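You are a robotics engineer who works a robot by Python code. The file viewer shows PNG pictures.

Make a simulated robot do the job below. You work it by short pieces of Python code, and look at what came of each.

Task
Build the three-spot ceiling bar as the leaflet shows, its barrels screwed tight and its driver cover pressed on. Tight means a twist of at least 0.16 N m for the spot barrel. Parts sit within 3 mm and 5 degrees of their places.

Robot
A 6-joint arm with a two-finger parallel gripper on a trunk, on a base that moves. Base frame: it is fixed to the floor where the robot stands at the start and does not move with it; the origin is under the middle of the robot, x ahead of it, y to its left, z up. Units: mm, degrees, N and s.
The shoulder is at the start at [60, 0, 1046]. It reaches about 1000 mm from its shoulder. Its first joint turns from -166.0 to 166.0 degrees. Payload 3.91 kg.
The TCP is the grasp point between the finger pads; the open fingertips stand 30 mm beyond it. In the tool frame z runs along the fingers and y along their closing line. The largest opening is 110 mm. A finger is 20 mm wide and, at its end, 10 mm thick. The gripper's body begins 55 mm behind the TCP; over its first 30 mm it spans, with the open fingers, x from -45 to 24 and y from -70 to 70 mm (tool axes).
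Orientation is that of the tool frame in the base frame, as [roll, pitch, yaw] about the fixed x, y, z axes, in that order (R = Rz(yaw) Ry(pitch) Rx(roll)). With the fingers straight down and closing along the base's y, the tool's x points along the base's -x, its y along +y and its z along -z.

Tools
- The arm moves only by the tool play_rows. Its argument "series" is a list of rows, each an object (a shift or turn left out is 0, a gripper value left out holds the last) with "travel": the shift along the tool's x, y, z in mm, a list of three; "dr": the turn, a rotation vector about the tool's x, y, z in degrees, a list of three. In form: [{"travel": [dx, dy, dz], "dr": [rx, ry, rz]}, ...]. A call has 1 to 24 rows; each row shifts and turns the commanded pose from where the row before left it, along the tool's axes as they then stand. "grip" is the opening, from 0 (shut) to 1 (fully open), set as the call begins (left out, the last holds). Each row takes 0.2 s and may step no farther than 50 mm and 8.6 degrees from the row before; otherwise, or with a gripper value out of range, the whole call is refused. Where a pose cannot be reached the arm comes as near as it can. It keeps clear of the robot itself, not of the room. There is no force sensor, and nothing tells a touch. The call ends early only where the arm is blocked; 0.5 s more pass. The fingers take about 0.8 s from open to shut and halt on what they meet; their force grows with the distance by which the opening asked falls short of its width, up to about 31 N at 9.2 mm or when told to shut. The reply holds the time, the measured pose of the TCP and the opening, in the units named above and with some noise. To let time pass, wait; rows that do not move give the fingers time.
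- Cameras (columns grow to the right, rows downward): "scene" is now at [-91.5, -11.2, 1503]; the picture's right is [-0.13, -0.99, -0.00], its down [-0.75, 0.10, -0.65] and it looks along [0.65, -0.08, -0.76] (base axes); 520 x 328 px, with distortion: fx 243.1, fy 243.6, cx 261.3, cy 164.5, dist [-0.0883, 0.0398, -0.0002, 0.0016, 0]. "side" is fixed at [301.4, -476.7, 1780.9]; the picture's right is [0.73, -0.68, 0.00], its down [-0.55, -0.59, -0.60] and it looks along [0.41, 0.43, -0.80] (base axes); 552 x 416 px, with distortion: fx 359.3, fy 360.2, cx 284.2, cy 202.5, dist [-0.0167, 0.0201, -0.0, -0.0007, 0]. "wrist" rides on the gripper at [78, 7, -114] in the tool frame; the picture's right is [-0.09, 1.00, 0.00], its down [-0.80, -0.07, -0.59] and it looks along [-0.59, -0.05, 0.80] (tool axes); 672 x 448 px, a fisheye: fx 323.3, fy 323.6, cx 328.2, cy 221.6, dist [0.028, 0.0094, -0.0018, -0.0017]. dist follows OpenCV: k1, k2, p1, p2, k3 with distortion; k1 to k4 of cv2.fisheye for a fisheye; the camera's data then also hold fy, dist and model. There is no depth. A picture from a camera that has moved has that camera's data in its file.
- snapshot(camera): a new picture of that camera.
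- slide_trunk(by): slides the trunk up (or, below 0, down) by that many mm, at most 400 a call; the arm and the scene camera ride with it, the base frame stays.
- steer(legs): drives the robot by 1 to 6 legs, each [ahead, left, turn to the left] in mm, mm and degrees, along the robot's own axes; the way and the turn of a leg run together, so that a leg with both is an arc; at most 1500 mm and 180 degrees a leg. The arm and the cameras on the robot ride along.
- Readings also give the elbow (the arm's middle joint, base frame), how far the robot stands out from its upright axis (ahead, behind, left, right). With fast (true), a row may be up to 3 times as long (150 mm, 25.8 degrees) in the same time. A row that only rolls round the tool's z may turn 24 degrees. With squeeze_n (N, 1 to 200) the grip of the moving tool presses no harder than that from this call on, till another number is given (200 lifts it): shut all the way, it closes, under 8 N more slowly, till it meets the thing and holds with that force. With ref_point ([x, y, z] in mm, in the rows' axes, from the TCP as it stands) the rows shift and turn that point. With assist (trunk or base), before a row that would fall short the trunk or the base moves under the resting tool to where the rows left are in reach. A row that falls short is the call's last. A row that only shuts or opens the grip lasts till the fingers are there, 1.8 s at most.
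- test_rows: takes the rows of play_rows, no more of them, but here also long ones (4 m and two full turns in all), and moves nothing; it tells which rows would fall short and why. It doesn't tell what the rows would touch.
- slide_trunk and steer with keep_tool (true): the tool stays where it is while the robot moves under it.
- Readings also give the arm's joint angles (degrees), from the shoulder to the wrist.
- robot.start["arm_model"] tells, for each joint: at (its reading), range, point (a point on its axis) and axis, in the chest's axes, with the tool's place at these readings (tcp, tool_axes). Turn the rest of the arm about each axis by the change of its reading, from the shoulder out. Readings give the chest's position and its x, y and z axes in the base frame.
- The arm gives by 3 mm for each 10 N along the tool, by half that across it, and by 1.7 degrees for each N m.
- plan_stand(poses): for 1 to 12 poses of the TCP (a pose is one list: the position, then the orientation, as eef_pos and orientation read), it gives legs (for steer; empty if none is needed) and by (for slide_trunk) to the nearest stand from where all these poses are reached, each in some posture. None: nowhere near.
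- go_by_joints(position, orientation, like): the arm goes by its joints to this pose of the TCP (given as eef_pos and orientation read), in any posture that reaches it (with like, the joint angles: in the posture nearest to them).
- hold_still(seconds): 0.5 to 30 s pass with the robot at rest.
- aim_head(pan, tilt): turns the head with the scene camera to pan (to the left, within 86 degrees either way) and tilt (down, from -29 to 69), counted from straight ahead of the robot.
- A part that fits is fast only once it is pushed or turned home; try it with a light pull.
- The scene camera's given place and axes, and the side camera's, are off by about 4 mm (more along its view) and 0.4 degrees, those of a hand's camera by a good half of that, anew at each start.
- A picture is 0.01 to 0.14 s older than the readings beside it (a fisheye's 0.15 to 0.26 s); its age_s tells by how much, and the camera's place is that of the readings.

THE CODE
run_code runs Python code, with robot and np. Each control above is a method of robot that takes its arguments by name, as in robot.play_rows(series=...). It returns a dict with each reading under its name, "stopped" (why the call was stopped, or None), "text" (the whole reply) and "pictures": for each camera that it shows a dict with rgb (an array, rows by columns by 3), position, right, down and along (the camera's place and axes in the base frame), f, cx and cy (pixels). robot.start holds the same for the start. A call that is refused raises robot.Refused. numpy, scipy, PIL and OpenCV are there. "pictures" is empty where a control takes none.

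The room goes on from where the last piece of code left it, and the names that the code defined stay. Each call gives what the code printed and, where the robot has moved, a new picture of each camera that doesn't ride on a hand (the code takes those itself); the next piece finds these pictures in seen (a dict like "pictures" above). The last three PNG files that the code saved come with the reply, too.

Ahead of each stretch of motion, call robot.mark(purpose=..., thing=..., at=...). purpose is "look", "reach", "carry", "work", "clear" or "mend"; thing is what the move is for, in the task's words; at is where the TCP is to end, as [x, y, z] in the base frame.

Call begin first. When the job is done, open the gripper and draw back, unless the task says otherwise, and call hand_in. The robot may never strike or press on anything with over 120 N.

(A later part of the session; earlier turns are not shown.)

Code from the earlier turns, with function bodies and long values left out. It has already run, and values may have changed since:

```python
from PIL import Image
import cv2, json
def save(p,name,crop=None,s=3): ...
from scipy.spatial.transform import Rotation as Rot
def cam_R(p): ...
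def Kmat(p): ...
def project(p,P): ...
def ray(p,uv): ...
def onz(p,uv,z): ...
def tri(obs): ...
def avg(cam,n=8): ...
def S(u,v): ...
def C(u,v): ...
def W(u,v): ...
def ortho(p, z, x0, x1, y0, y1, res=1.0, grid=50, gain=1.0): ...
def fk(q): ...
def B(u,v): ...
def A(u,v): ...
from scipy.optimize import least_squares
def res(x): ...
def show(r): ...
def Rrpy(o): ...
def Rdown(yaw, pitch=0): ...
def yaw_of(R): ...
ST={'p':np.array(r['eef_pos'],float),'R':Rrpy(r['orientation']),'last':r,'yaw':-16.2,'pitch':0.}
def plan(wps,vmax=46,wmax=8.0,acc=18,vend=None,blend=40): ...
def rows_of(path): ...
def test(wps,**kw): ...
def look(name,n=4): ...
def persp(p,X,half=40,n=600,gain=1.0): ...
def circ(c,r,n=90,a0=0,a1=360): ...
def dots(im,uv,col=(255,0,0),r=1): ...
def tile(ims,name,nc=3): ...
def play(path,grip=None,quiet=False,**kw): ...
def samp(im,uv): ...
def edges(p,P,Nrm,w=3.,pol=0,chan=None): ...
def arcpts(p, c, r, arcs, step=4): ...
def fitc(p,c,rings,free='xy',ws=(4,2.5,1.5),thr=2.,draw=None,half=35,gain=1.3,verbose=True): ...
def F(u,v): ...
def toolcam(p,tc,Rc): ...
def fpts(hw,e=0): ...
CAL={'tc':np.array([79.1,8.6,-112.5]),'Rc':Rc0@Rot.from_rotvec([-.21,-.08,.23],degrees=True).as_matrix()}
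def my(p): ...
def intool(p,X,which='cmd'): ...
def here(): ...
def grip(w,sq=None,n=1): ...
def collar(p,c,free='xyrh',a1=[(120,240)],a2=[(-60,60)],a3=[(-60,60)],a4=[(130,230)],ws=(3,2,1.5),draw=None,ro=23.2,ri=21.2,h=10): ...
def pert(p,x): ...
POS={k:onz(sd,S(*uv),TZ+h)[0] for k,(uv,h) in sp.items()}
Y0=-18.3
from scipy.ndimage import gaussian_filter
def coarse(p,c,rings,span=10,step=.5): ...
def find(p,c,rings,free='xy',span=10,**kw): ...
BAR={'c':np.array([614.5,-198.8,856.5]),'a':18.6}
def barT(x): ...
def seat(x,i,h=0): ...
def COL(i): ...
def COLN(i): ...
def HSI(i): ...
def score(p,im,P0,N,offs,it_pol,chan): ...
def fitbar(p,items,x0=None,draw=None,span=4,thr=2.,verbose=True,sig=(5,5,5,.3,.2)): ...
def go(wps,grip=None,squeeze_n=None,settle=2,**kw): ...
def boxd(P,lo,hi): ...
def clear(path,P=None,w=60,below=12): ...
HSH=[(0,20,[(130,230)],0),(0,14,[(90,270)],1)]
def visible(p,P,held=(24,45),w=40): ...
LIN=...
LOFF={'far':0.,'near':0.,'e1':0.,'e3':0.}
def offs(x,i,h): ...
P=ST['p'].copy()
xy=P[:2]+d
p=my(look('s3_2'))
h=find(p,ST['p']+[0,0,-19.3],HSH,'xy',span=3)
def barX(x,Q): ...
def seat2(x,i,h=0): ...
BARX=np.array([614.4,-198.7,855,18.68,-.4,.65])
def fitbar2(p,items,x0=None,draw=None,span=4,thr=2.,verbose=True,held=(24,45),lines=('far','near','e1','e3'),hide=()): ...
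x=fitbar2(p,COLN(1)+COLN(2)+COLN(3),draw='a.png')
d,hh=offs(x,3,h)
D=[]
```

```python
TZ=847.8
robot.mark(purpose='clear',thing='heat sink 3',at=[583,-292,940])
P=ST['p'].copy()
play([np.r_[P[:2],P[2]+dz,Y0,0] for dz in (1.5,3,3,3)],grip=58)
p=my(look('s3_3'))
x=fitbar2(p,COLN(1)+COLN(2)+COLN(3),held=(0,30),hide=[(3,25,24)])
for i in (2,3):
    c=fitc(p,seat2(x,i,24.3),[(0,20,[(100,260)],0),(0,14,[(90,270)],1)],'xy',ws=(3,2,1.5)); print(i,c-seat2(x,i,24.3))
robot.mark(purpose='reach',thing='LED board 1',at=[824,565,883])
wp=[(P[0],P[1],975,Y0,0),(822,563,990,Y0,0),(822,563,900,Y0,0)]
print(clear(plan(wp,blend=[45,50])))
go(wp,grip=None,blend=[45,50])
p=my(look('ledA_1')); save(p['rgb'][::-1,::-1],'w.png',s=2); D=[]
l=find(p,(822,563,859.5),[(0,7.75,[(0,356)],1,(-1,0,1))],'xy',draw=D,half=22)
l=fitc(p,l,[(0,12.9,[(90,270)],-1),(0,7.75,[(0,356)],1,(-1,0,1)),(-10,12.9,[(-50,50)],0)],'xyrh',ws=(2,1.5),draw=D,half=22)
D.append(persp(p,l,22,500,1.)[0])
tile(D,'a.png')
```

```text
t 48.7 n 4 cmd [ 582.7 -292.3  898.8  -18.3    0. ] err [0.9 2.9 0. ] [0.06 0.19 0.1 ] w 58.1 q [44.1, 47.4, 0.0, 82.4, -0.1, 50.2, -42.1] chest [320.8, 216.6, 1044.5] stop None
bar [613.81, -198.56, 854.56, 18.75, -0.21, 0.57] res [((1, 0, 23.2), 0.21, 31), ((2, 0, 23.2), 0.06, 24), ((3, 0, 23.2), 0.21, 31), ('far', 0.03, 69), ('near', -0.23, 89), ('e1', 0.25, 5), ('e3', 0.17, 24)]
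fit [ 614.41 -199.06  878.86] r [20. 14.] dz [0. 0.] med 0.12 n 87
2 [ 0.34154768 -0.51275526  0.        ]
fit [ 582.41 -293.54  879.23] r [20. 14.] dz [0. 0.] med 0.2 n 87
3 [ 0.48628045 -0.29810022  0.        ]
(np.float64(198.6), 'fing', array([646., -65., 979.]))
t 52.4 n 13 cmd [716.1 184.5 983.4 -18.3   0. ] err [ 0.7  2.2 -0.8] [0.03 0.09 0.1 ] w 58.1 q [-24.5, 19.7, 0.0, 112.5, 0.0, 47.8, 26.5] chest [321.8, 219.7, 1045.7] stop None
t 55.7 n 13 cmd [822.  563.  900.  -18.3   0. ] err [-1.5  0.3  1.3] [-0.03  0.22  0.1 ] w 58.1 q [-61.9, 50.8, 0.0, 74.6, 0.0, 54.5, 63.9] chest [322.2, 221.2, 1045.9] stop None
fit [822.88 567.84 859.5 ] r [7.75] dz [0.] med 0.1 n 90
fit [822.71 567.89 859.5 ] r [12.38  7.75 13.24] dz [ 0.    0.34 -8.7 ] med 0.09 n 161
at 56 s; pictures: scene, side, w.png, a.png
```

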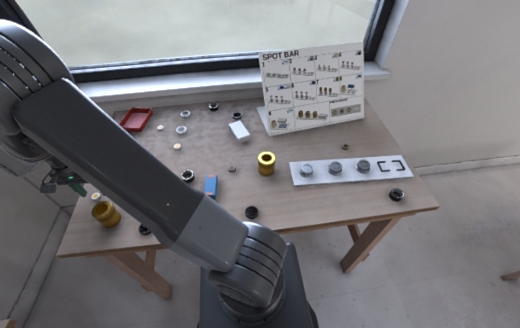

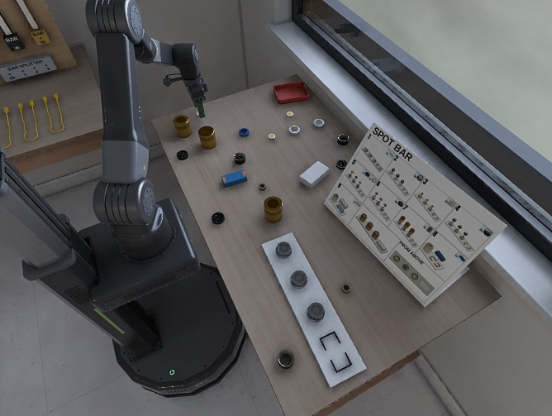

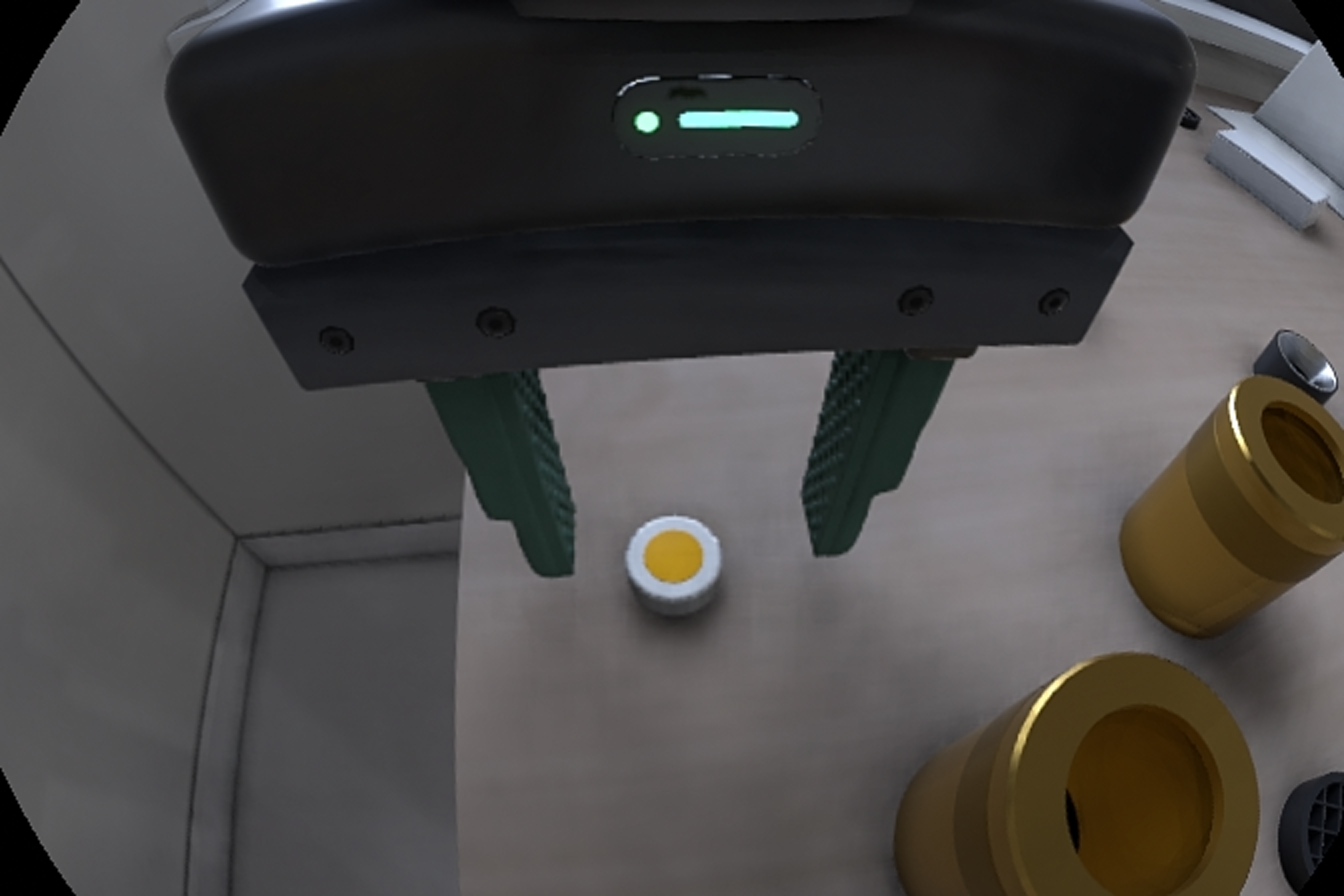

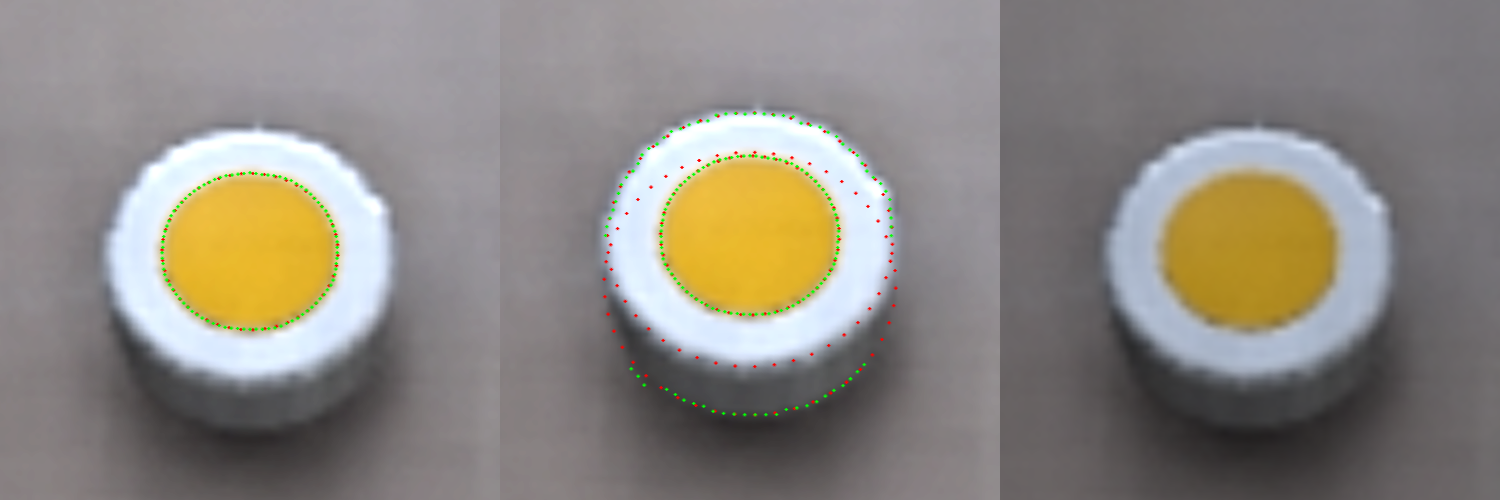

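```python
def go(wps,grip=None,squeeze_n=None,settle=1,**kw):
    k={} if squeeze_n is None else {'squeeze_n':squeeze_n}
    v=49; 
    while True:
        pa=plan(wps,**{'vmax':v,'wmax':8.3*v/49,**kw})
        if len(pa)+settle<=24 or 'vmax' in kw or v>75: break
        v+=3; k['fast']=True
    pa+= [pa[-1]]*settle
    return play(pa,grip,**k)
YEL=[(0,7.8,[(0,356)],1,(-1,0,1))]
l=fitc(p,l,YEL,'xyz',ws=(2,1.5))
l=fitc(p,(l[0],l[1],858.3),YEL,'xy',ws=(2,1.5))
b=find(p,(719,518,912),[(0,17,[(-100,130)],1),(0,26.5,[(-100,130)],0)],'xy',span=6); POS['barrelA']=b
go([(l[0],l[1],892,Y0,0),(l[0],l[1],882,Y0,0)],vend=5,blend=8,settle=0)
grip(0,15)
p=my(look('ledA_2')); D=[]
h=find(p,ST['p']+[0,0,-23.7],YEL,'xyz',span=3,draw=D,half=22); print(intool(p,h))
robot.mark(purpose='carry',thing='LED board 1',at=[646,-104,910])
go([(l[0],l[1],985,Y0,0),(646,-104,985,Y0,0),(646,-104,920,Y0,0)],blend=[45,50],vend=10)
p=my(look('led1_1'))
h=find(p,ST['p']+[0,0,-23.7],YEL,'xyz',span=3,draw=D,half=22); print(intool(p,h))
x=fitbar2(p,COLN(1)+COLN(2)+COLN(3),draw='b.png',held=(16,36),hide=[(1,25,24),(2,25,24),(3,25,24)]); d,hh=offs(x,1,h)
c=fitc(p,seat2(x,1,24.3),[(0,20,[(-70,70)],0)],'xy',ws=(2,1.5),draw=D); print(c-seat2(x,1,24.3))
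tile(D,'a.png')
```

```text
fit [823.15 567.73 858.94] r [7.8] dz [0.] med 0.09 n 90
fit [823.45 567.62 858.3 ] r [7.8] dz [0.] med 0.1 n 90
fit [720.1  523.75 912.  ] r [17.  26.5] dz [0. 0.] med 0.2 n 72
t 56.6 n 3 cmd [823.5 567.6 882.  -18.3   0. ] err [-1.6  0.3  2.4] [-0.03  0.22  0.1 ] w 58.1 q [-62.1, 52.7, 0.0, 74.1, 0.0, 53.2, 64.1] chest [322.3, 221.3, 1045.9] stop None
t 58.6 n 1 cmd [823.5 567.6 882.  -18.3   0. ] err [-0.2  0.2  2.3] [0.09 0.28 0.1 ] w 24.7 q [-62.0, 52.8, 0.0, 73.9, 0.2, 53.3, 63.8] chest [322.2, 221.1, 1046.0] stop None
fit [822.88 567.98 859.  ] r [7.8] dz [0.] med 0.1 n 90
[ 0.66072263  0.16351695 23.00177905]
t 63.7 n 21 cmd [ 646.  -104.   920.   -18.3    0. ] err [ 0.6 -0.2  1.5] [0.09 0.28 0.1 ] w 24.7 q [23.3, 34.1, 0.0, 104.4, -0.1, 41.7, -21.2] chest [321.6, 218.1, 1045.1] stop None
fit [ 645.75 -103.74  896.61] r [7.8] dz [0.] med 0.1 n 90
[ 0.32258233  0.165929   23.38714053]
bar [613.59, -195.37, 853.37, 18.67, -0.37, 0.74] res [((1, 0, 23.2), -0.26, 29), ((2, 0, 23.2), 0.07, 28), ((3, 0, 23.2), 0.0, 29), ('far', 0.0, 56), ('near', -0.06, 66), ('e1', 0.1, 17)]
offset [0.48 3.2 ] height over bar 43.89
fit [ 645.8  -100.52  877.02] r [20.] dz [0.] med 0.13 n 33
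[-0.13847156  0.06167061  0.        ]
at 64 s; pictures: scene, side, b.png, a.png
```

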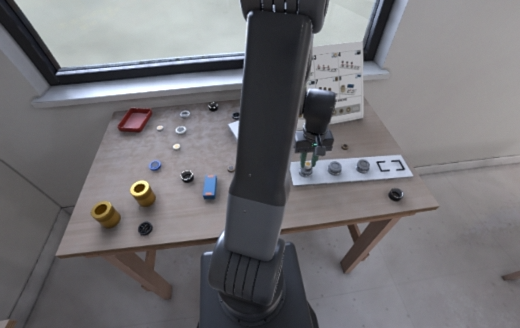

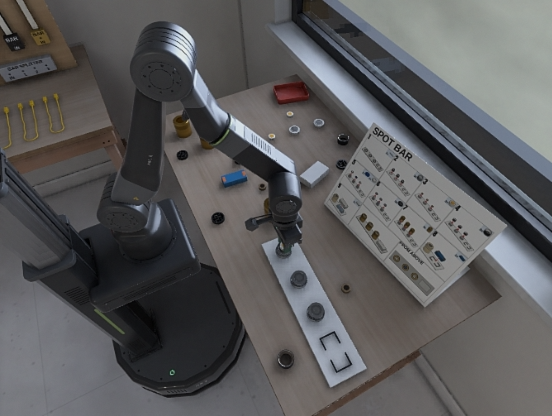

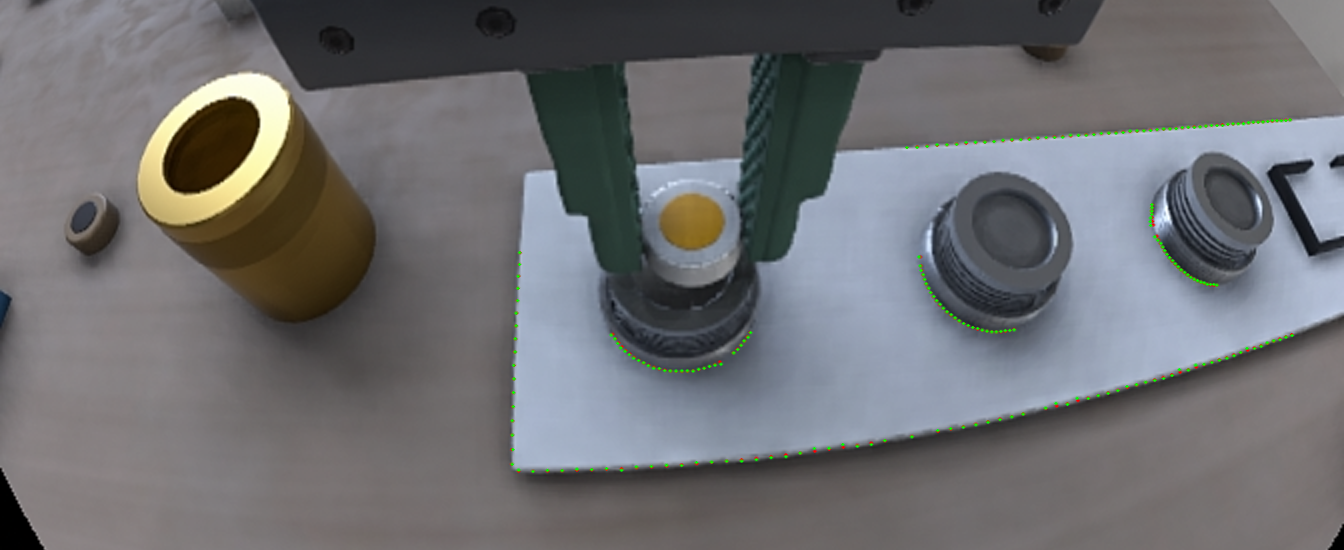

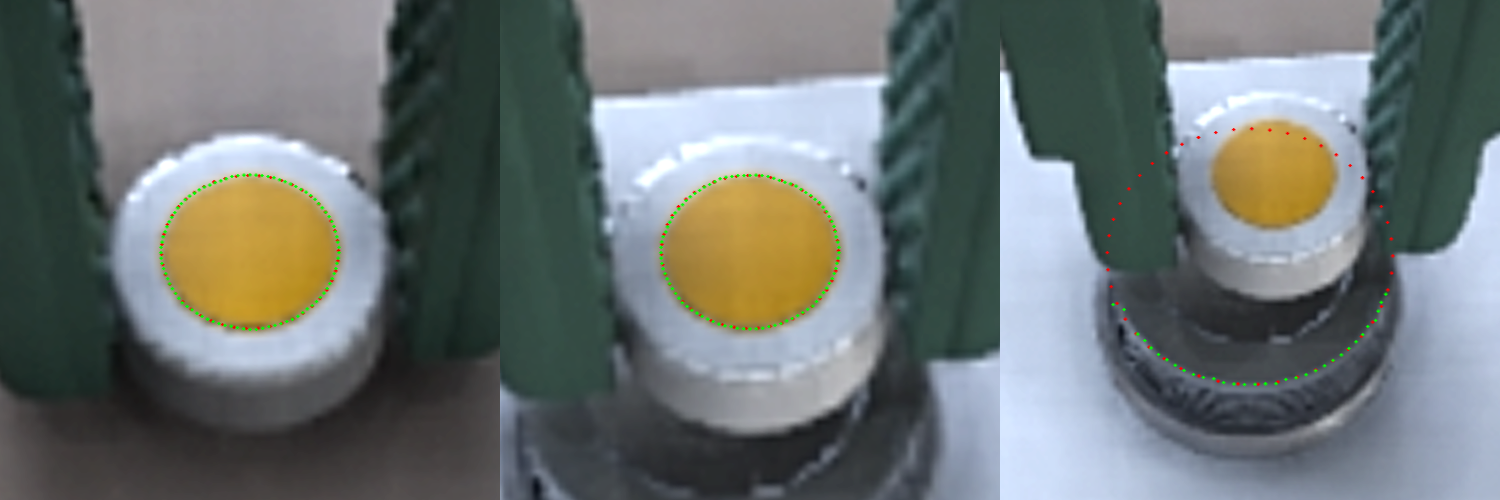

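```python
P=ST['p'].copy(); xy=P[:2]+d+[-.1,.05]
go([(*xy,P[2]-7.5,Y0,0)],vend=4,acc=5,settle=2)
p=my(look('led1_2')); D=[]
h=find(p,ST['p']+[0,0,-23.3],YEL,'xy',span=3); print(intool(p,h))
HID=[(1,25,24),(2,25,24),(3,25,24)]
x=fitbar2(p,COLN(1)+COLN(2)+COLN(3),x0=x,held=(16,36),hide=HID); d,hh=offs(x,1,h); BARX=x.copy()
c=fitc(p,seat2(x,1,24.3),[(0,20,[(-60,60)],0)],'xy',ws=(2,1.5),draw=D,half=25); print(c-seat2(x,1,24.3))
b=fitc(p,h,[(0,7.8,[(0,356)],1,(-1,0,1)),(-10,12.5,[(-55,55)],-1)],'xyh',ws=(2,1.5),draw=D,half=25)
D.append(persp(p,seat2(x,1,24.3),25,500,1.5)[0])
tile(D,'a.png')
```

```text
t 64.7 n 4 cmd [ 646.4 -100.8  912.5  -18.3    0. ] err [ 0.5 -0.2  2.2] [0.09 0.28 0.1 ] w 24.7 q [22.9, 34.9, 0.0, 104.9, -0.1, 40.3, -20.8] chest [321.5, 218.1, 1045.2] stop None
fit [ 646.06 -100.47  889.2 ] r [7.8] dz [0.] med 0.1 n 90
[ 0.38696839  0.16995891 23.3       ]
bar [612.52, -196.01, 853.94, 18.71, -0.4, 0.74] res [((1, 0, 23.2), -0.11, 28), ((2, 0, 23.2), 0.11, 27), ((3, 0, 23.2), 0.02, 28), ('far', -0.01, 54), ('near', -0.16, 63), ('e1', 0.17, 14)]
offset [-0.96 -0.73] height over bar 35.96
fit [ 644.77 -101.32  877.54] r [20.] dz [0.] med 0.1 n 31
[-0.15916636 -0.09240719  0.        ]
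fit [ 646.05 -100.49  889.2 ] r [ 7.8 12.5] dz [  0.   -10.65] med 0.1 n 118
at 65 s; pictures: scene, side, a.png
```

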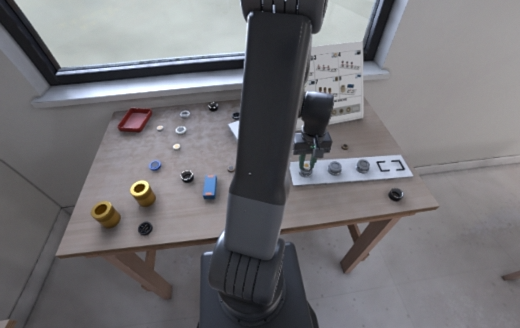

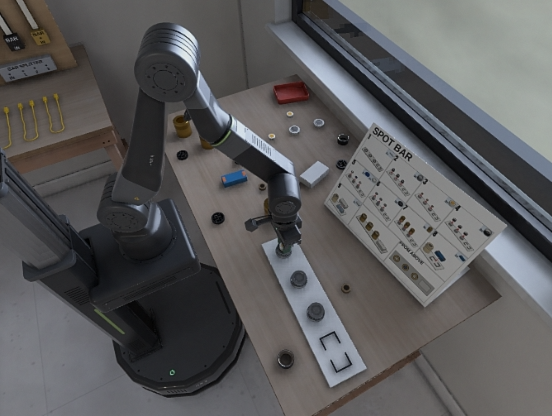

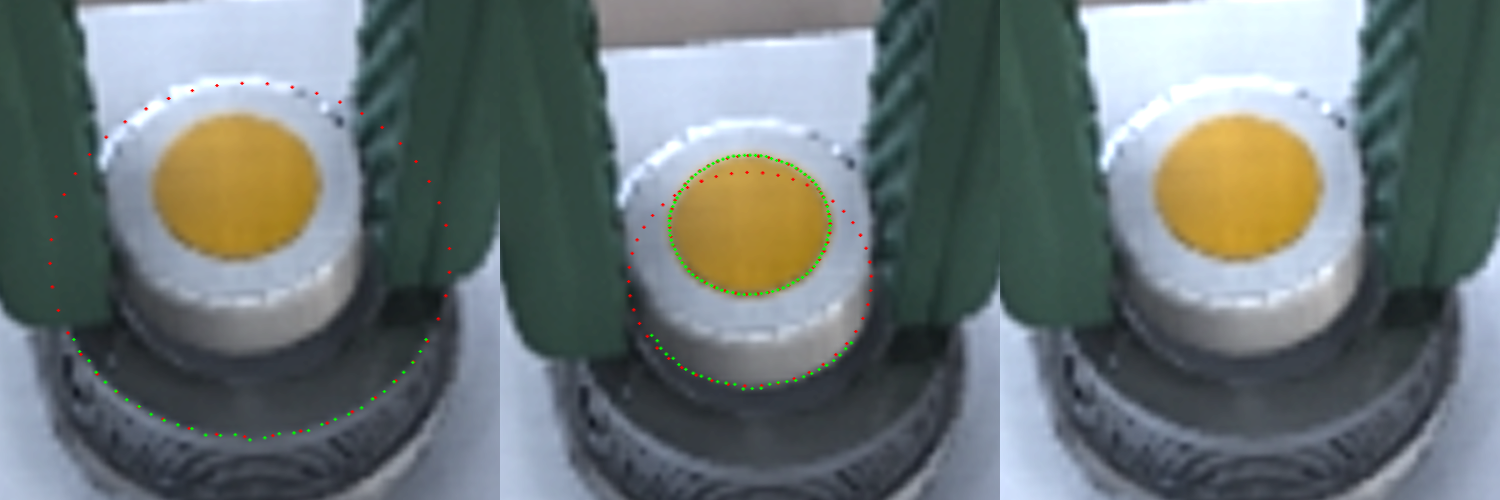

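```python
P=ST['p'].copy(); xy=P[:2]+[-.7,-.5]
play([np.r_[P[:2]+(xy-P[:2])*f,P[2]-dz,Y0,0] for f,dz in ((.6,.4),(1,1.4),(1,2.9),(1,4.2),(1,4.2),(1,4.2))])
p=my(look('led1_3')); D=[]
h=find(p,ST['p']+[0,0,-23.3],YEL,'xy',span=3); print(intool(p,h))
x=fitbar2(p,COLN(1)+COLN(2)+COLN(3),x0=x,held=(16,36),hide=HID); d,hh=offs(x,1,h); BARX=x.copy()
D.append(persp(p,seat2(x,1,24.3),25,500,1.5)[0])
tile(D,'a.png',1)
```

```text
t 66.0 n 6 cmd [ 645.7 -101.3  908.3  -18.3    0. ] err [0.9 1.2 3.8] [-0.    0.32  0.1 ] w 24.7 q [23.0, 35.2, 0.0, 105.0, -0.2, 39.8, -20.9] chest [321.4, 218.2, 1045.2] stop None
fit [ 645.37 -100.99  885.  ] r [7.8] dz [0.] med 0.1 n 90
[ 0.37684351  0.14925105 23.3       ]
bar [612.82, -196.44, 852.19, 18.68, -0.27, 0.85] res [((1, 0, 23.2), -0.12, 26), ((2, 0, 23.2), 0.08, 27), ((3, 0, 23.2), 0.05, 26), ('far', 0.08, 53), ('near', -0.05, 65), ('e1', 0.09, 15)]
offset [-0.02 -0.72] height over bar 33.28
at 66 s; pictures: scene, side, a.png
```

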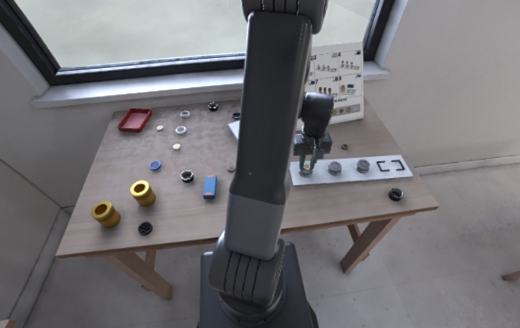

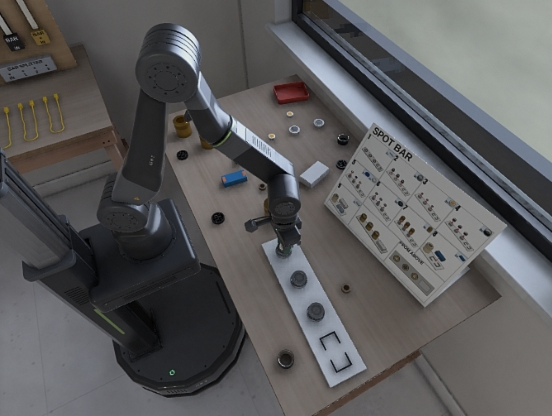

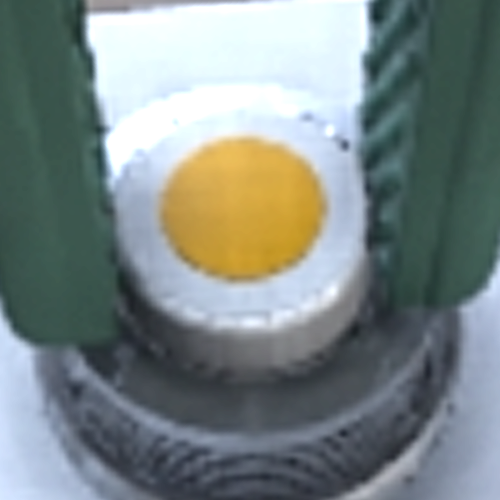

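```python
def release(w,up=1.):
    P=ST['p'].copy(); return play([np.r_[P[:2],P[2]+up*f,ST['yaw'],0] for f in (.5,1,1)],grip=w)
robot.mark(purpose='clear',thing='LED board 1',at=[646,-101,950])
release(46,1.2)
p=my(look('led1_4')); D=[]
x=fitbar2(p,COLN(1)+COLN(2)+COLN(3),x0=x,held=(0,36),hide=HID); BARX=x.copy()
h=find(p,seat2(x,1,33),YEL,'xyz',span=3); offs(x,1,h)
D.append(persp(p,seat2(x,1,26),25,500,1.5)[0])
P=ST['p'].copy(); t=POS['ledB']+[1,1,0]
robot.mark(purpose='reach',thing='LED board 2',at=[t[0],t[1],882])
go([(P[0],P[1],980,Y0,0),(t[0],t[1],965,Y0,0),(t[0],t[1],900,Y0,0)],blend=[40,45],settle=2)
p=my(look('ledB_1'))
l=find(p,(t[0],t[1],858.6),YEL,'xy',draw=D,half=25); l2=fitc(p,l,YEL,'xyz')
save(p['rgb'][::-1,::-1],'w.png',s=2)
tile(D,'a.png',2)
```

```text
t 67.2 n 3 cmd [ 645.7 -101.3  909.5  -18.3    0. ] err [1.2 0.7 0.9] [0.09 0.28 0.1 ] w 45.9 q [22.9, 35.4, 0.0, 105.2, -0.2, 39.6, -20.9] chest [321.6, 218.1, 1045.1] stop None
bar [612.82, -197.18, 855.25, 18.65, -0.24, 0.76] res [((1, 0, 23.2), -0.18, 27), ((2, 0, 23.2), 0.07, 26), ((3, 0, 23.2), 0.06, 28), ('far', 0.0, 61), ('near', -0.03, 63), ('e1', 0.2, 14)]
fit [ 645.46 -101.46  888.09] r [7.8] dz [0.] med 0.1 n 90
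offset [-0.21 -0.98] height over bar 33.27
t 71.1 n 16 cmd [939.8 276.1 900.  -18.3   0. ] err [ 2.6  1.9 -0.1] [-0.    0.32  0.1 ] w 45.9 q [-30.4, 50.7, 0.0, 75.2, 0.0, 54.3, 32.3] chest [322.7, 219.9, 1044.9] stop None
fit [939.25 276.47 858.6 ] r [7.8] dz [0.] med 0.1 n 90
fit [938.68 276.73 859.83] r [7.8] dz [0.] med 0.09 n 90
at 71 s; pictures: scene, side, w.png, a.png
```

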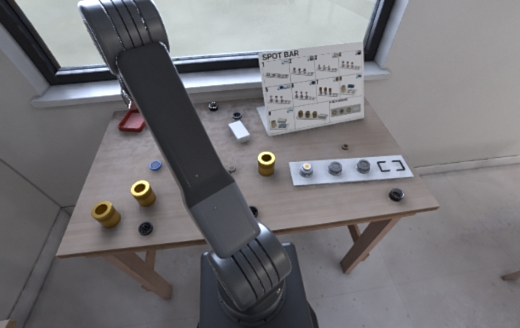

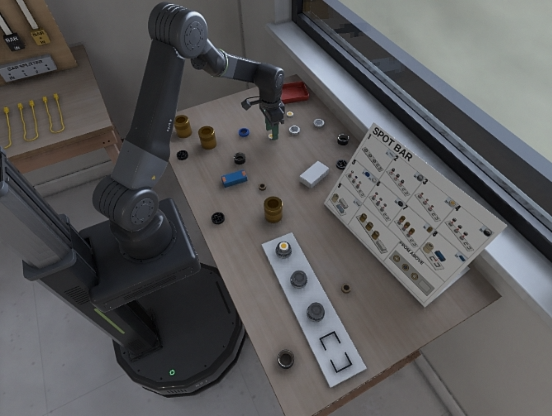

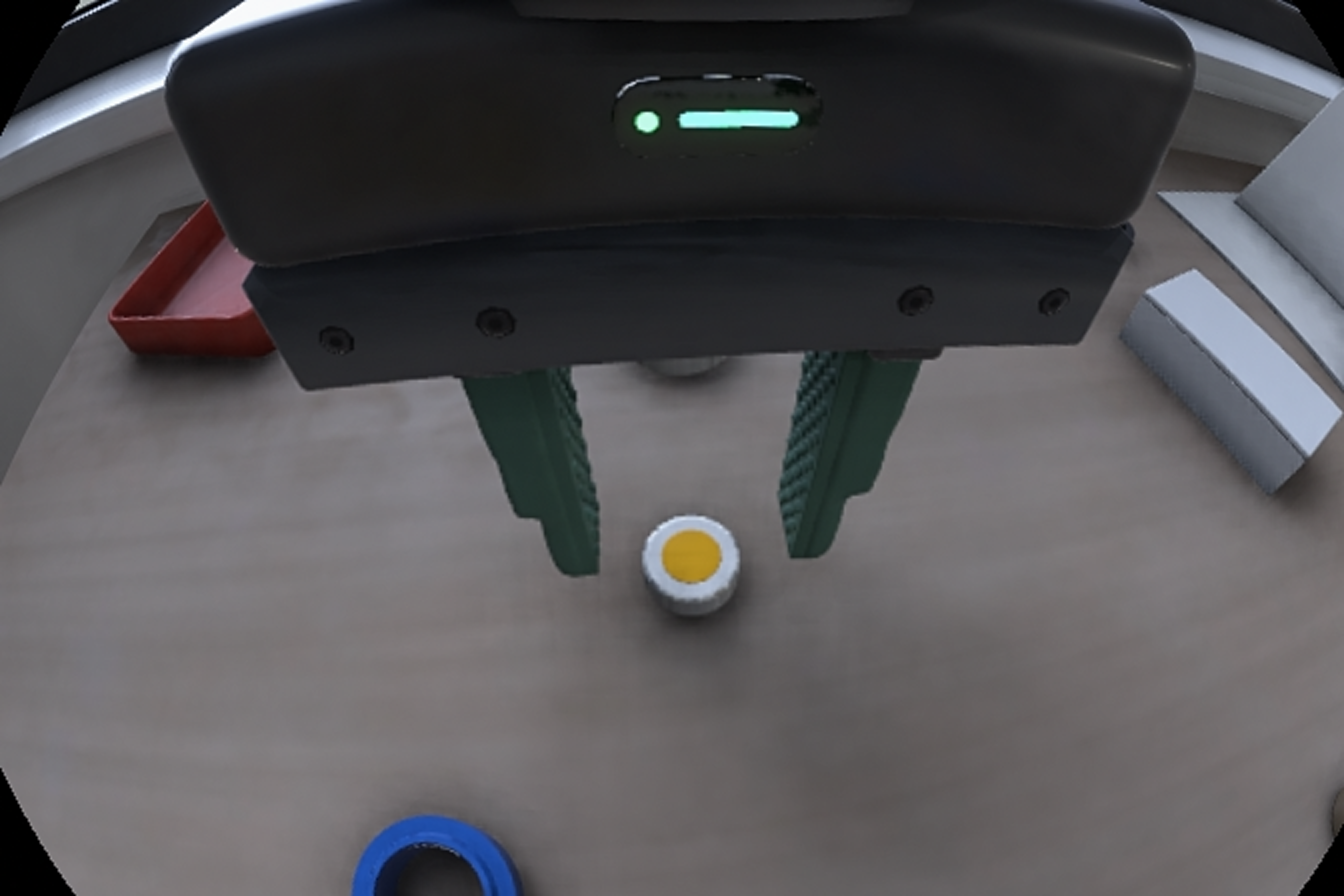

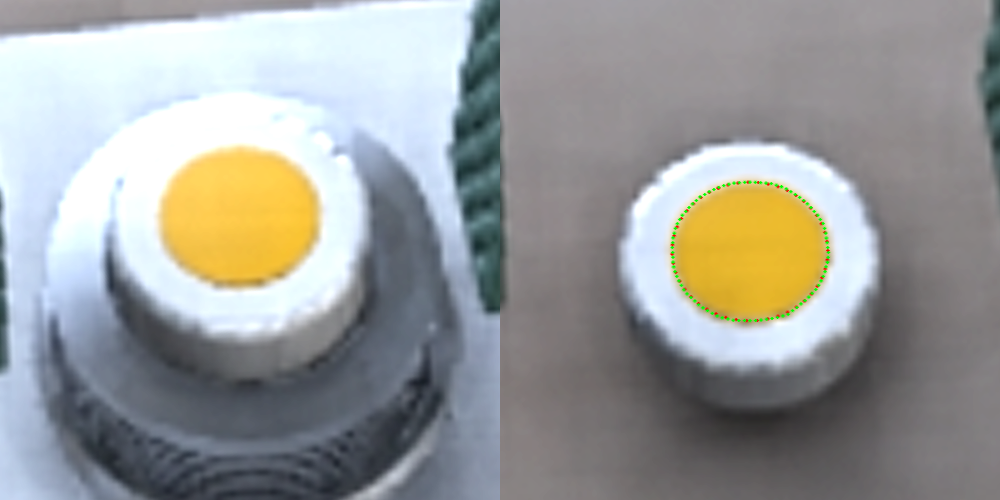

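```python
SH=np.array([379.5,202.])
def ccw(xy): r_=np.array(xy[:2])-SH; r_/=np.linalg.norm(r_); return np.array([-r_[1],r_[0]])
def pick(c,z,sq,yaw=None,zmid=10):
    yaw=ST['yaw'] if yaw is None else yaw
    go([(c[0],c[1],min(z+zmid,ST['p'][2]-1),yaw,0),(c[0],c[1],z,yaw,0)],vend=5,blend=8,settle=0)
    return grip(0,sq)
def carry(i,z,via=(),zs=975,lift=None,lead=1.5,inh=(0,0),blend=None):
    P=ST['p'].copy(); t=seat2(BARX,i,25)[:2]; t=t+lead*ccw(t)*np.sign(np.cross(t-SH,P[:2]-SH))-np.array(inh)
    wp=[(P[0],P[1],zs if lift is None else lift,ST['yaw'],0)]+list(via)+[(t[0],t[1],zs,Y0,0),(t[0],t[1],z,Y0,0)]
    bl_=[40]+[90]*len(via)+[45] if blend is None else blend
    cl=clear(plan(wp,blend=bl_)); assert cl[0]>25,cl
    return go(wp,blend=bl_,vend=10,settle=2)
l=(l+l2)/2
pick(l,882.5,15)
robot.mark(purpose='carry',thing='LED board 2',at=[613,-197,910])
carry(2,917)
p=my(look('led2_1')); D=[]
h=find(p,ST['p']+[0,0,-23.3],YEL,'xyz',span=3); print(intool(p,h))
x=fitbar2(p,COLN(1)+COLN(2)+COLN(3),held=(16,36),hide=[(1,34,24),(2,25,24),(3,25,24)]); d,hh=offs(x,2,h)
c=fitc(p,seat2(x,2,24.3),[(0,20,[(-60,60)],0)],'xy',ws=(2,1.5),draw=D,half=25); print(c-seat2(x,2,24.3))
D.append(persp(p,seat2(x,1,24.3),28,500,1.)[0])
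D.append(persp(p,seat2(x,3,24.3),28,500,1.3)[0])
tile(D,'a.png')
```

```text
t 72.0 n 3 cmd [939.  276.6 882.5 -18.3   0. ] err [0.8 0.  1. ] [-0.    0.32  0.1 ] w 45.9 q [-30.4, 51.9, 0.0, 75.9, 0.0, 52.3, 32.3] chest [322.8, 220.0, 1044.9] stop None
t 73.6 n 1 cmd [939.  276.6 882.5 -18.3   0. ] err [0.3 0.1 1.2] [-0.09  0.03 -0.  ] w 24.9 q [-30.4, 51.8, 0.0, 76.1, 0.0, 52.0, 32.4] chest [322.8, 220.0, 1044.9] stop None
t 78.4 n 20 cmd [ 614.5 -196.4  917.   -18.3    0. ] err [-1.2  2.1  1.6] [ 0. -0. -0.] w 24.9 q [35.0, 39.1, 0.0, 95.0, 0.0, 45.8, -33.1] chest [321.8, 218.5, 1045.3] stop None
fit [ 615.11 -196.48  893.89] r [7.8] dz [0.] med 0.1 n 90
[-0.63191182  0.15646317 23.10678661]
bar [614.75, -196.43, 853.88, 18.74, -0.43, 0.89] res [((1, 0, 23.2), 0.32, 31), ((2, 0, 23.2), -0.3, 26), ((3, 0, 23.2), 0.28, 29), ('far', 0.0, 66), ('near', 0.03, 91), ('e1', 0.52, 21), ('e3', 0.25, 9)]
offset [0.33 0.14] height over bar 40.01
fit [ 615.66 -196.41  878.18] r [20.] dz [0.] med 0.14 n 31
[ 0.48871942 -0.03068344  0.        ]
at 78 s; pictures: scene, side, a.png
```

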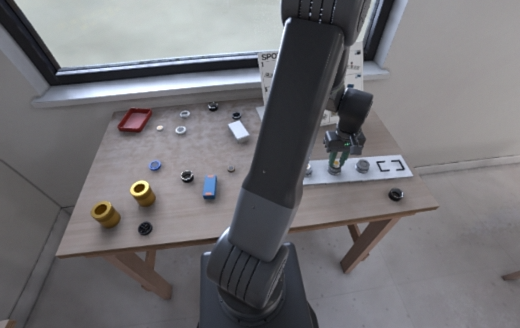

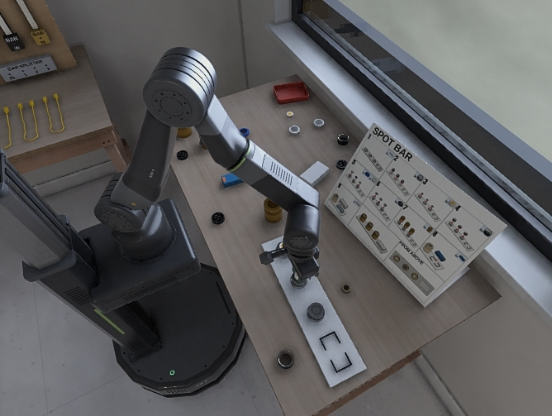

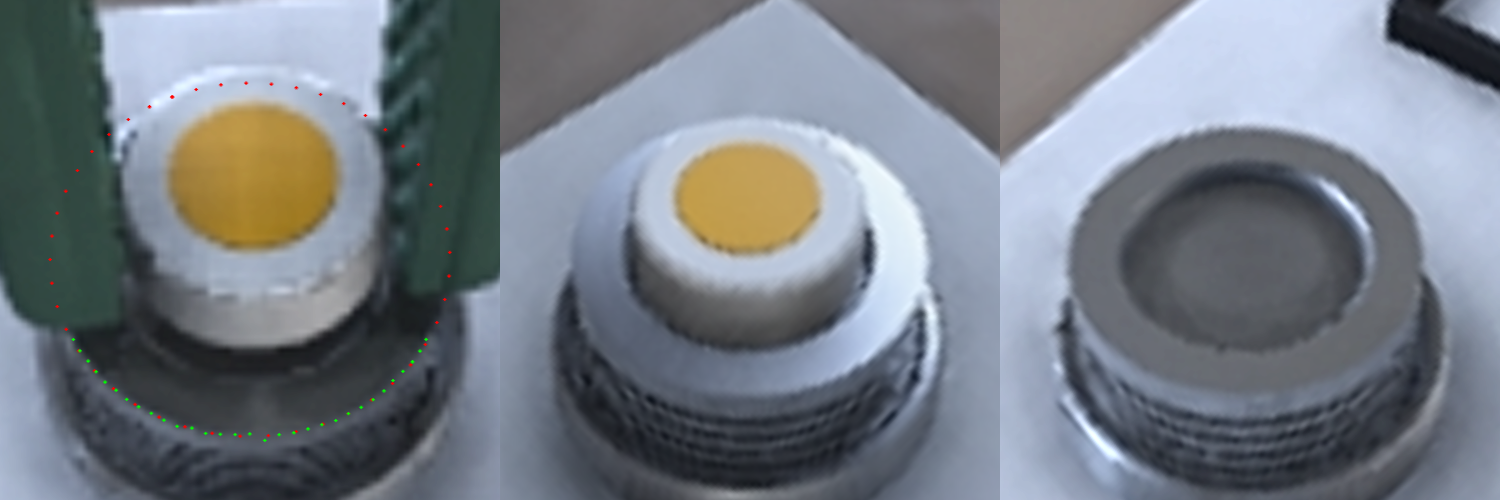

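```python
def sink(d,dz,step=3.):
    P=ST['p'].copy(); n=max(2,int(np.ceil(dz/step))); s=np.linspace(0,1,n+1)[1:]; s=1-(1-s)**1.3
    pa=[np.r_[P[:2]+np.array(d)*min(1,(k+1)/max(1,min(2,n-1))),P[2]-dz*f,ST['yaw'],0] for k,f in enumerate(s)]
    return play(pa+[pa[-1]]*1)
sink([0.15,0],hh-33.0)
p=my(look('led2_2')); D=[]
h=find(p,ST['p']+[0,0,-23.2],YEL,'xy',span=3); print(intool(p,h))
x=fitbar2(p,COLN(1)+COLN(2)+COLN(3),x0=x,held=(16,36),hide=[(1,34,24),(2,25,24),(3,25,24)]); d,hh=offs(x,2,h); BARX=x.copy()
D.append(persp(p,seat2(x,2,26),25,500,1.5)[0])
tile(D,'a.png',1)
```

```text
t 79.3 n 4 cmd [ 614.6 -196.4  910.   -18.3    0. ] err [-1.   0.4  3.7] [-0.09  0.03 -0.  ] w 24.9 q [35.0, 39.8, 0.0, 95.2, 0.0, 45.0, -33.0] chest [321.6, 218.4, 1045.4] stop None
fit [ 615.3  -196.5   886.79] r [7.8] dz [0.] med 0.0 n 90
[-0.67723201  0.14911661 23.2       ]
bar [614.2, -197.77, 852.47, 18.8, -0.43, 0.91] res [((1, 0, 23.2), 0.38, 27), ((2, 0, 23.2), -0.2, 29), ((3, 0, 23.2), 0.38, 30), ('far', -0.0, 66), ('near', -0.04, 89), ('e1', 0.63, 19), ('e3', 0.58, 7)]
offset [-0.5 -1.2] height over bar 34.32
at 79 s; pictures: scene, side, a.png
```

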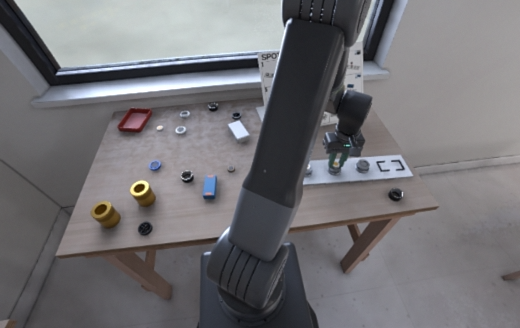

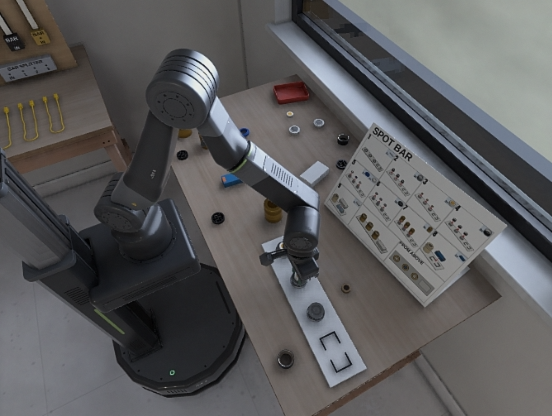

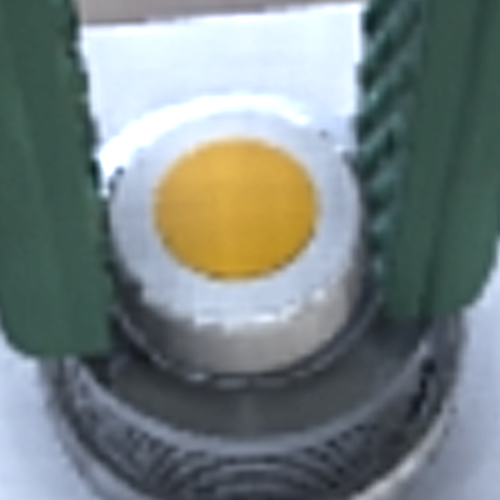

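```python
P=ST['p'].copy()
play([np.r_[P+np.array(v),Y0,0] for v in ((-.3,-.6,.3),(-.5,-1.2,0),(-.5,-1.2,0),(-.5,-1.2,0))])
p=my(look('led2_3')); D=[]
h=find(p,ST['p']+[0,0,-23.2],YEL,'xy',span=3); print(intool(p,h))
x=fitbar2(p,COLN(1)+COLN(2)+COLN(3),x0=x,held=(16,36),hide=[(1,34,24),(2,25,24),(3,25,24)]); d,hh=offs(x,2,h); BARX=x.copy()
D.append(persp(p,seat2(x,2,26),25,500,1.5)[0])
tile(D,'a.png',1)
```

```text
t 80.2 n 4 cmd [ 614.1 -197.6  910.   -18.3    0. ] err [0.5 2.9 2.2] [ 0.03  0.09 -0.  ] w 24.9 q [35.0, 40.0, 0.0, 95.0, 0.0, 45.0, -33.1] chest [321.6, 218.7, 1045.4] stop None
fit [ 614.79 -197.68  886.79] r [7.8] dz [0.] med 0.0 n 90
[-0.66679381  0.16331361 23.2       ]
bar [613.81, -198.28, 853.78, 18.8, -0.52, 0.9] res [((1, 0, 23.2), 0.23, 30), ((2, 0, 23.2), -0.27, 28), ((3, 0, 23.2), 0.29, 31), ('far', 0.0, 66), ('near', -0.04, 88), ('e1', 0.62, 18), ('e3', 0.61, 6)]
offset [-0.39 -0.48] height over bar 33.01
at 80 s; pictures: scene, side, a.png
```

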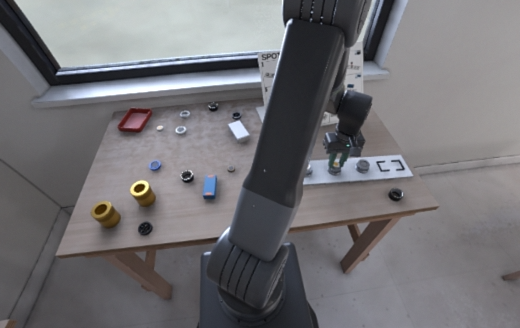

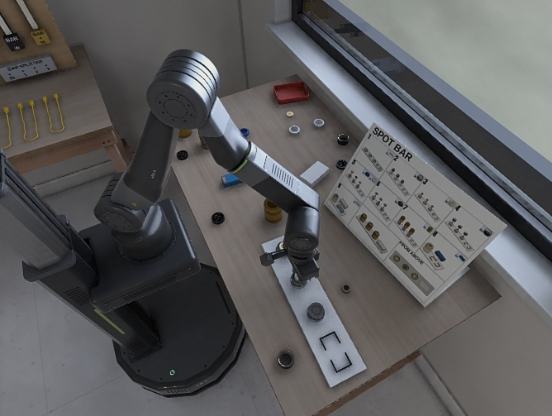

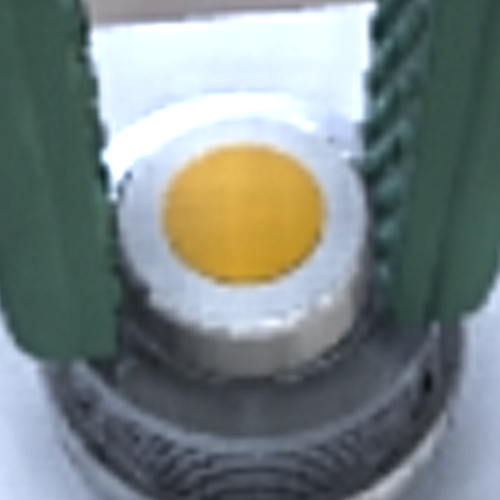

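```python
def reach(t,z,via=(),zs=975,lift=None,yaw=None,w=None,blend=None,zl=None):
    yaw=Y0 if yaw is None else yaw; P=ST['p'].copy()
    wp=[(P[0],P[1],zs if lift is None else lift,ST['yaw'],0)]+list(via)+[(t[0],t[1],zs if zl is None else zl,yaw,0),(t[0],t[1],z,yaw,0)]
    bl_=[40]+[90]*len(via)+[45] if blend is None else blend
    cl=clear(plan(wp,blend=bl_)); print('leaflet clearance',cl); assert cl[0]>25,cl
    return go(wp,blend=bl_,settle=2,grip=w)
robot.mark(purpose='clear',thing='LED board 2',at=[614,-198,950])
release(46,.5)
t=POS['ledC']
robot.mark(purpose='reach',thing='LED board 3',at=[t[0],t[1],882])
reach(t,900,zs=978,zl=955)
p=my(look('ledC_1')); D=[]
l=find(p,(t[0],t[1],858.9),YEL,'xy',draw=D,half=25); l2=fitc(p,l,YEL,'xyz')
save(p['rgb'][::-1,::-1],'w.png',s=2)
```

```text
t 81.4 n 3 cmd [ 614.1 -197.6  910.5  -18.3    0. ] err [0.1 2.  1.9] [0.22 0.03 0.1 ] w 45.7 q [35.1, 40.1, 0.0, 94.9, 0.0, 45.1, -33.2] chest [321.8, 218.4, 1045.3] stop None
leaflet clearance (np.float64(78.9), 'fing', array([825.,  39., 967.]))
t 86.2 n 20 cmd [1074.1  317.6  900.   -18.3    0. ] err [-0.3  1.7  3.2] [0.13 0.06 0.1 ] w 45.7 q [-31.0, 65.8, 0.0, 42.0, 0.1, 72.1, 33.0] chest [322.9, 220.4, 1044.3] stop None
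fit [1075.45  320.27  858.9 ] r [7.8] dz [0.] med 0.2 n 90
fit [1076.35  319.91  857.01] r [7.8] dz [0.] med 0.09 n 90
at 86 s; pictures: scene, side, w.png
```

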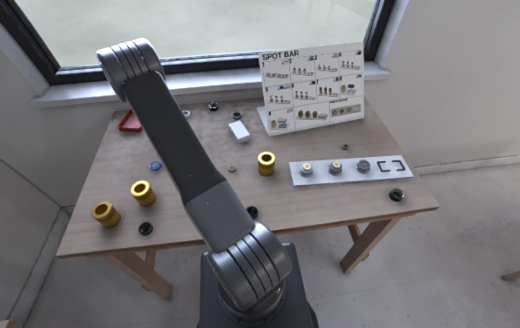

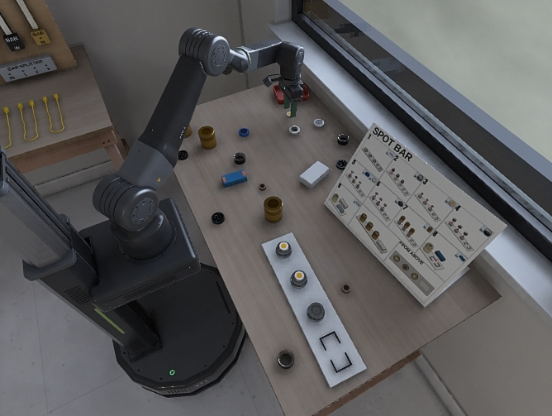

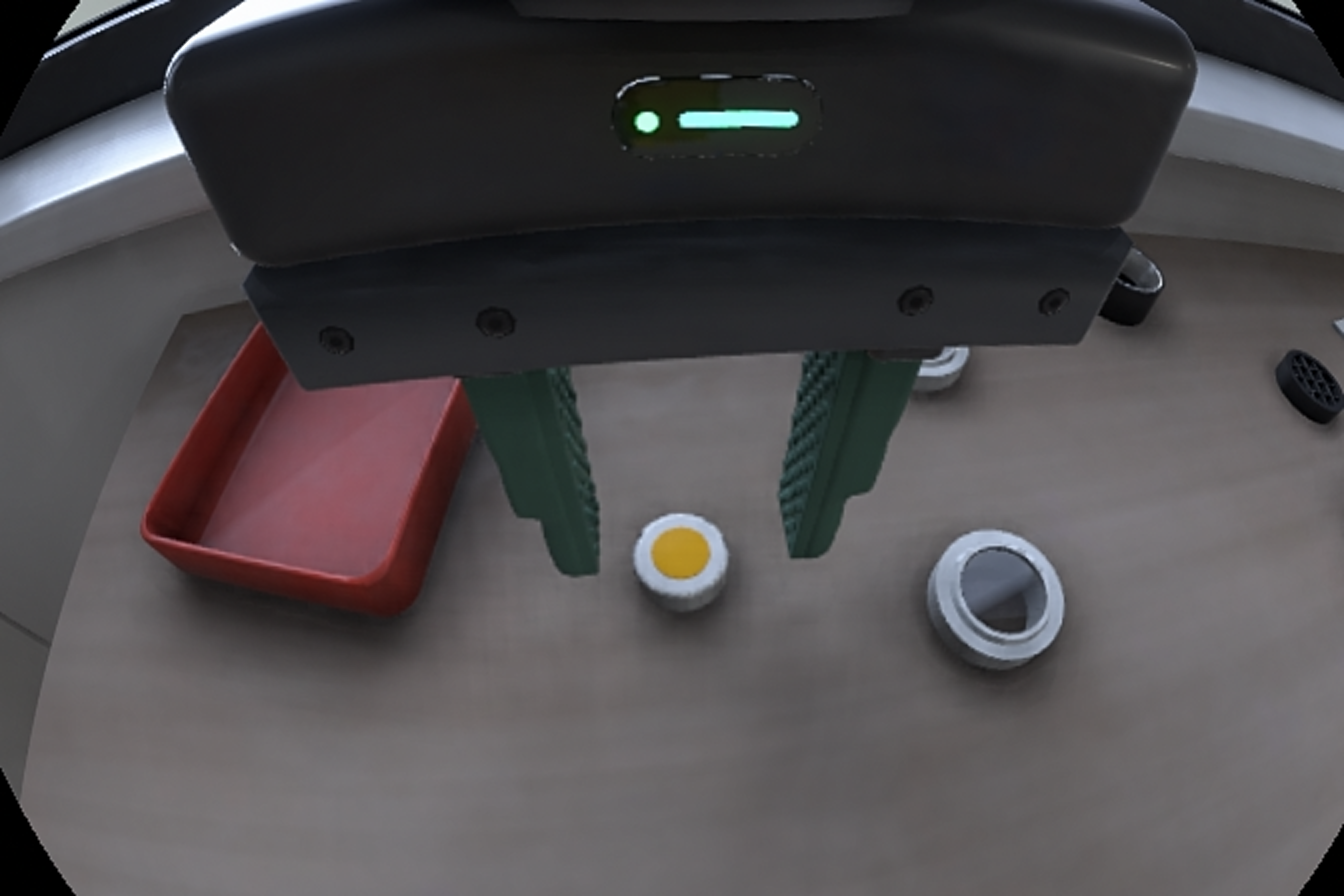

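```python
pick((1076.2,320.2),881,15)
robot.mark(purpose='carry',thing='LED board 3',at=[582,-293,910])
carry(3,916,via=[(770,20,982,Y0,0)],zs=965,lift=950,lead=0.5)
p=my(look('led3_1')); D=[]
h=find(p,ST['p']+[0,0,-23.3],YEL,'xyz',span=3); print(intool(p,h))
HID=[(1,34,24),(2,34,24),(3,25,24)]
x=fitbar2(p,COLN(1)+COLN(2)+COLN(3),held=(16,36),hide=HID); d,hh=offs(x,3,h)
c=fitc(p,seat2(x,3,24.3),[(0,20,[(-60,60)],0)],'xy',ws=(2,1.5),draw=D,half=25); print(c-seat2(x,3,24.3))
D.append(persp(p,seat2(x,2,24.3),28,500,1.)[0])
D.append(persp(p,seat2(x,1,24.3),28,500,1.3)[0])
tile(D,'a.png')
```

```text
t 87.1 n 3 cmd [1076.2  320.2  881.   -18.3    0. ] err [1.2 1.6 1.7] [0.19 0.25 0.2 ] w 45.7 q [-31.1, 67.7, 0.0, 41.3, 0.1, 71.0, 33.1] chest [323.0, 220.5, 1044.3] stop None
t 88.8 n 1 cmd [1076.2  320.2  881.   -18.3    0. ] err [0.8 2.  1.7] [ 0.19 -0.06  0.2 ] w 24.6 q [-31.2, 67.6, 0.0, 41.6, 0.2, 70.6, 33.1] chest [323.0, 220.5, 1044.3] stop None
t 94.1 n 23 cmd [ 582.5 -292.7  916.   -18.3    0. ] err [0.3 1.6 1.6] [ 0.29 -0.09  0.3 ] w 24.6 q [44.3, 45.8, 0.0, 81.5, 0.2, 52.8, -42.5] chest [322.2, 217.8, 1045.6] stop None
fit [ 581.28 -292.01  893.82] r [7.8] dz [0.] med 0.09 n 90
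[ 1.36777092  0.2456768  22.18333638]
bar [615.13, -195.69, 853.13, 18.72, -0.5, 0.71] res [((1, 0, 23.2), 0.19, 31), ((2, 0, 23.2), 0.02, 27), ((3, 0, 23.2), 0.07, 28), ('far', 0.08, 67), ('near', -0.04, 93), ('e3', 0.07, 24)]
offset [2.34 1.77] height over bar 39.82
fit [ 582.71 -290.86  878.29] r [20.] dz [0.] med 0.38 n 27
[-0.68384011 -0.56121638  0.        ]
at 94 s; pictures: scene, side, a.png
```

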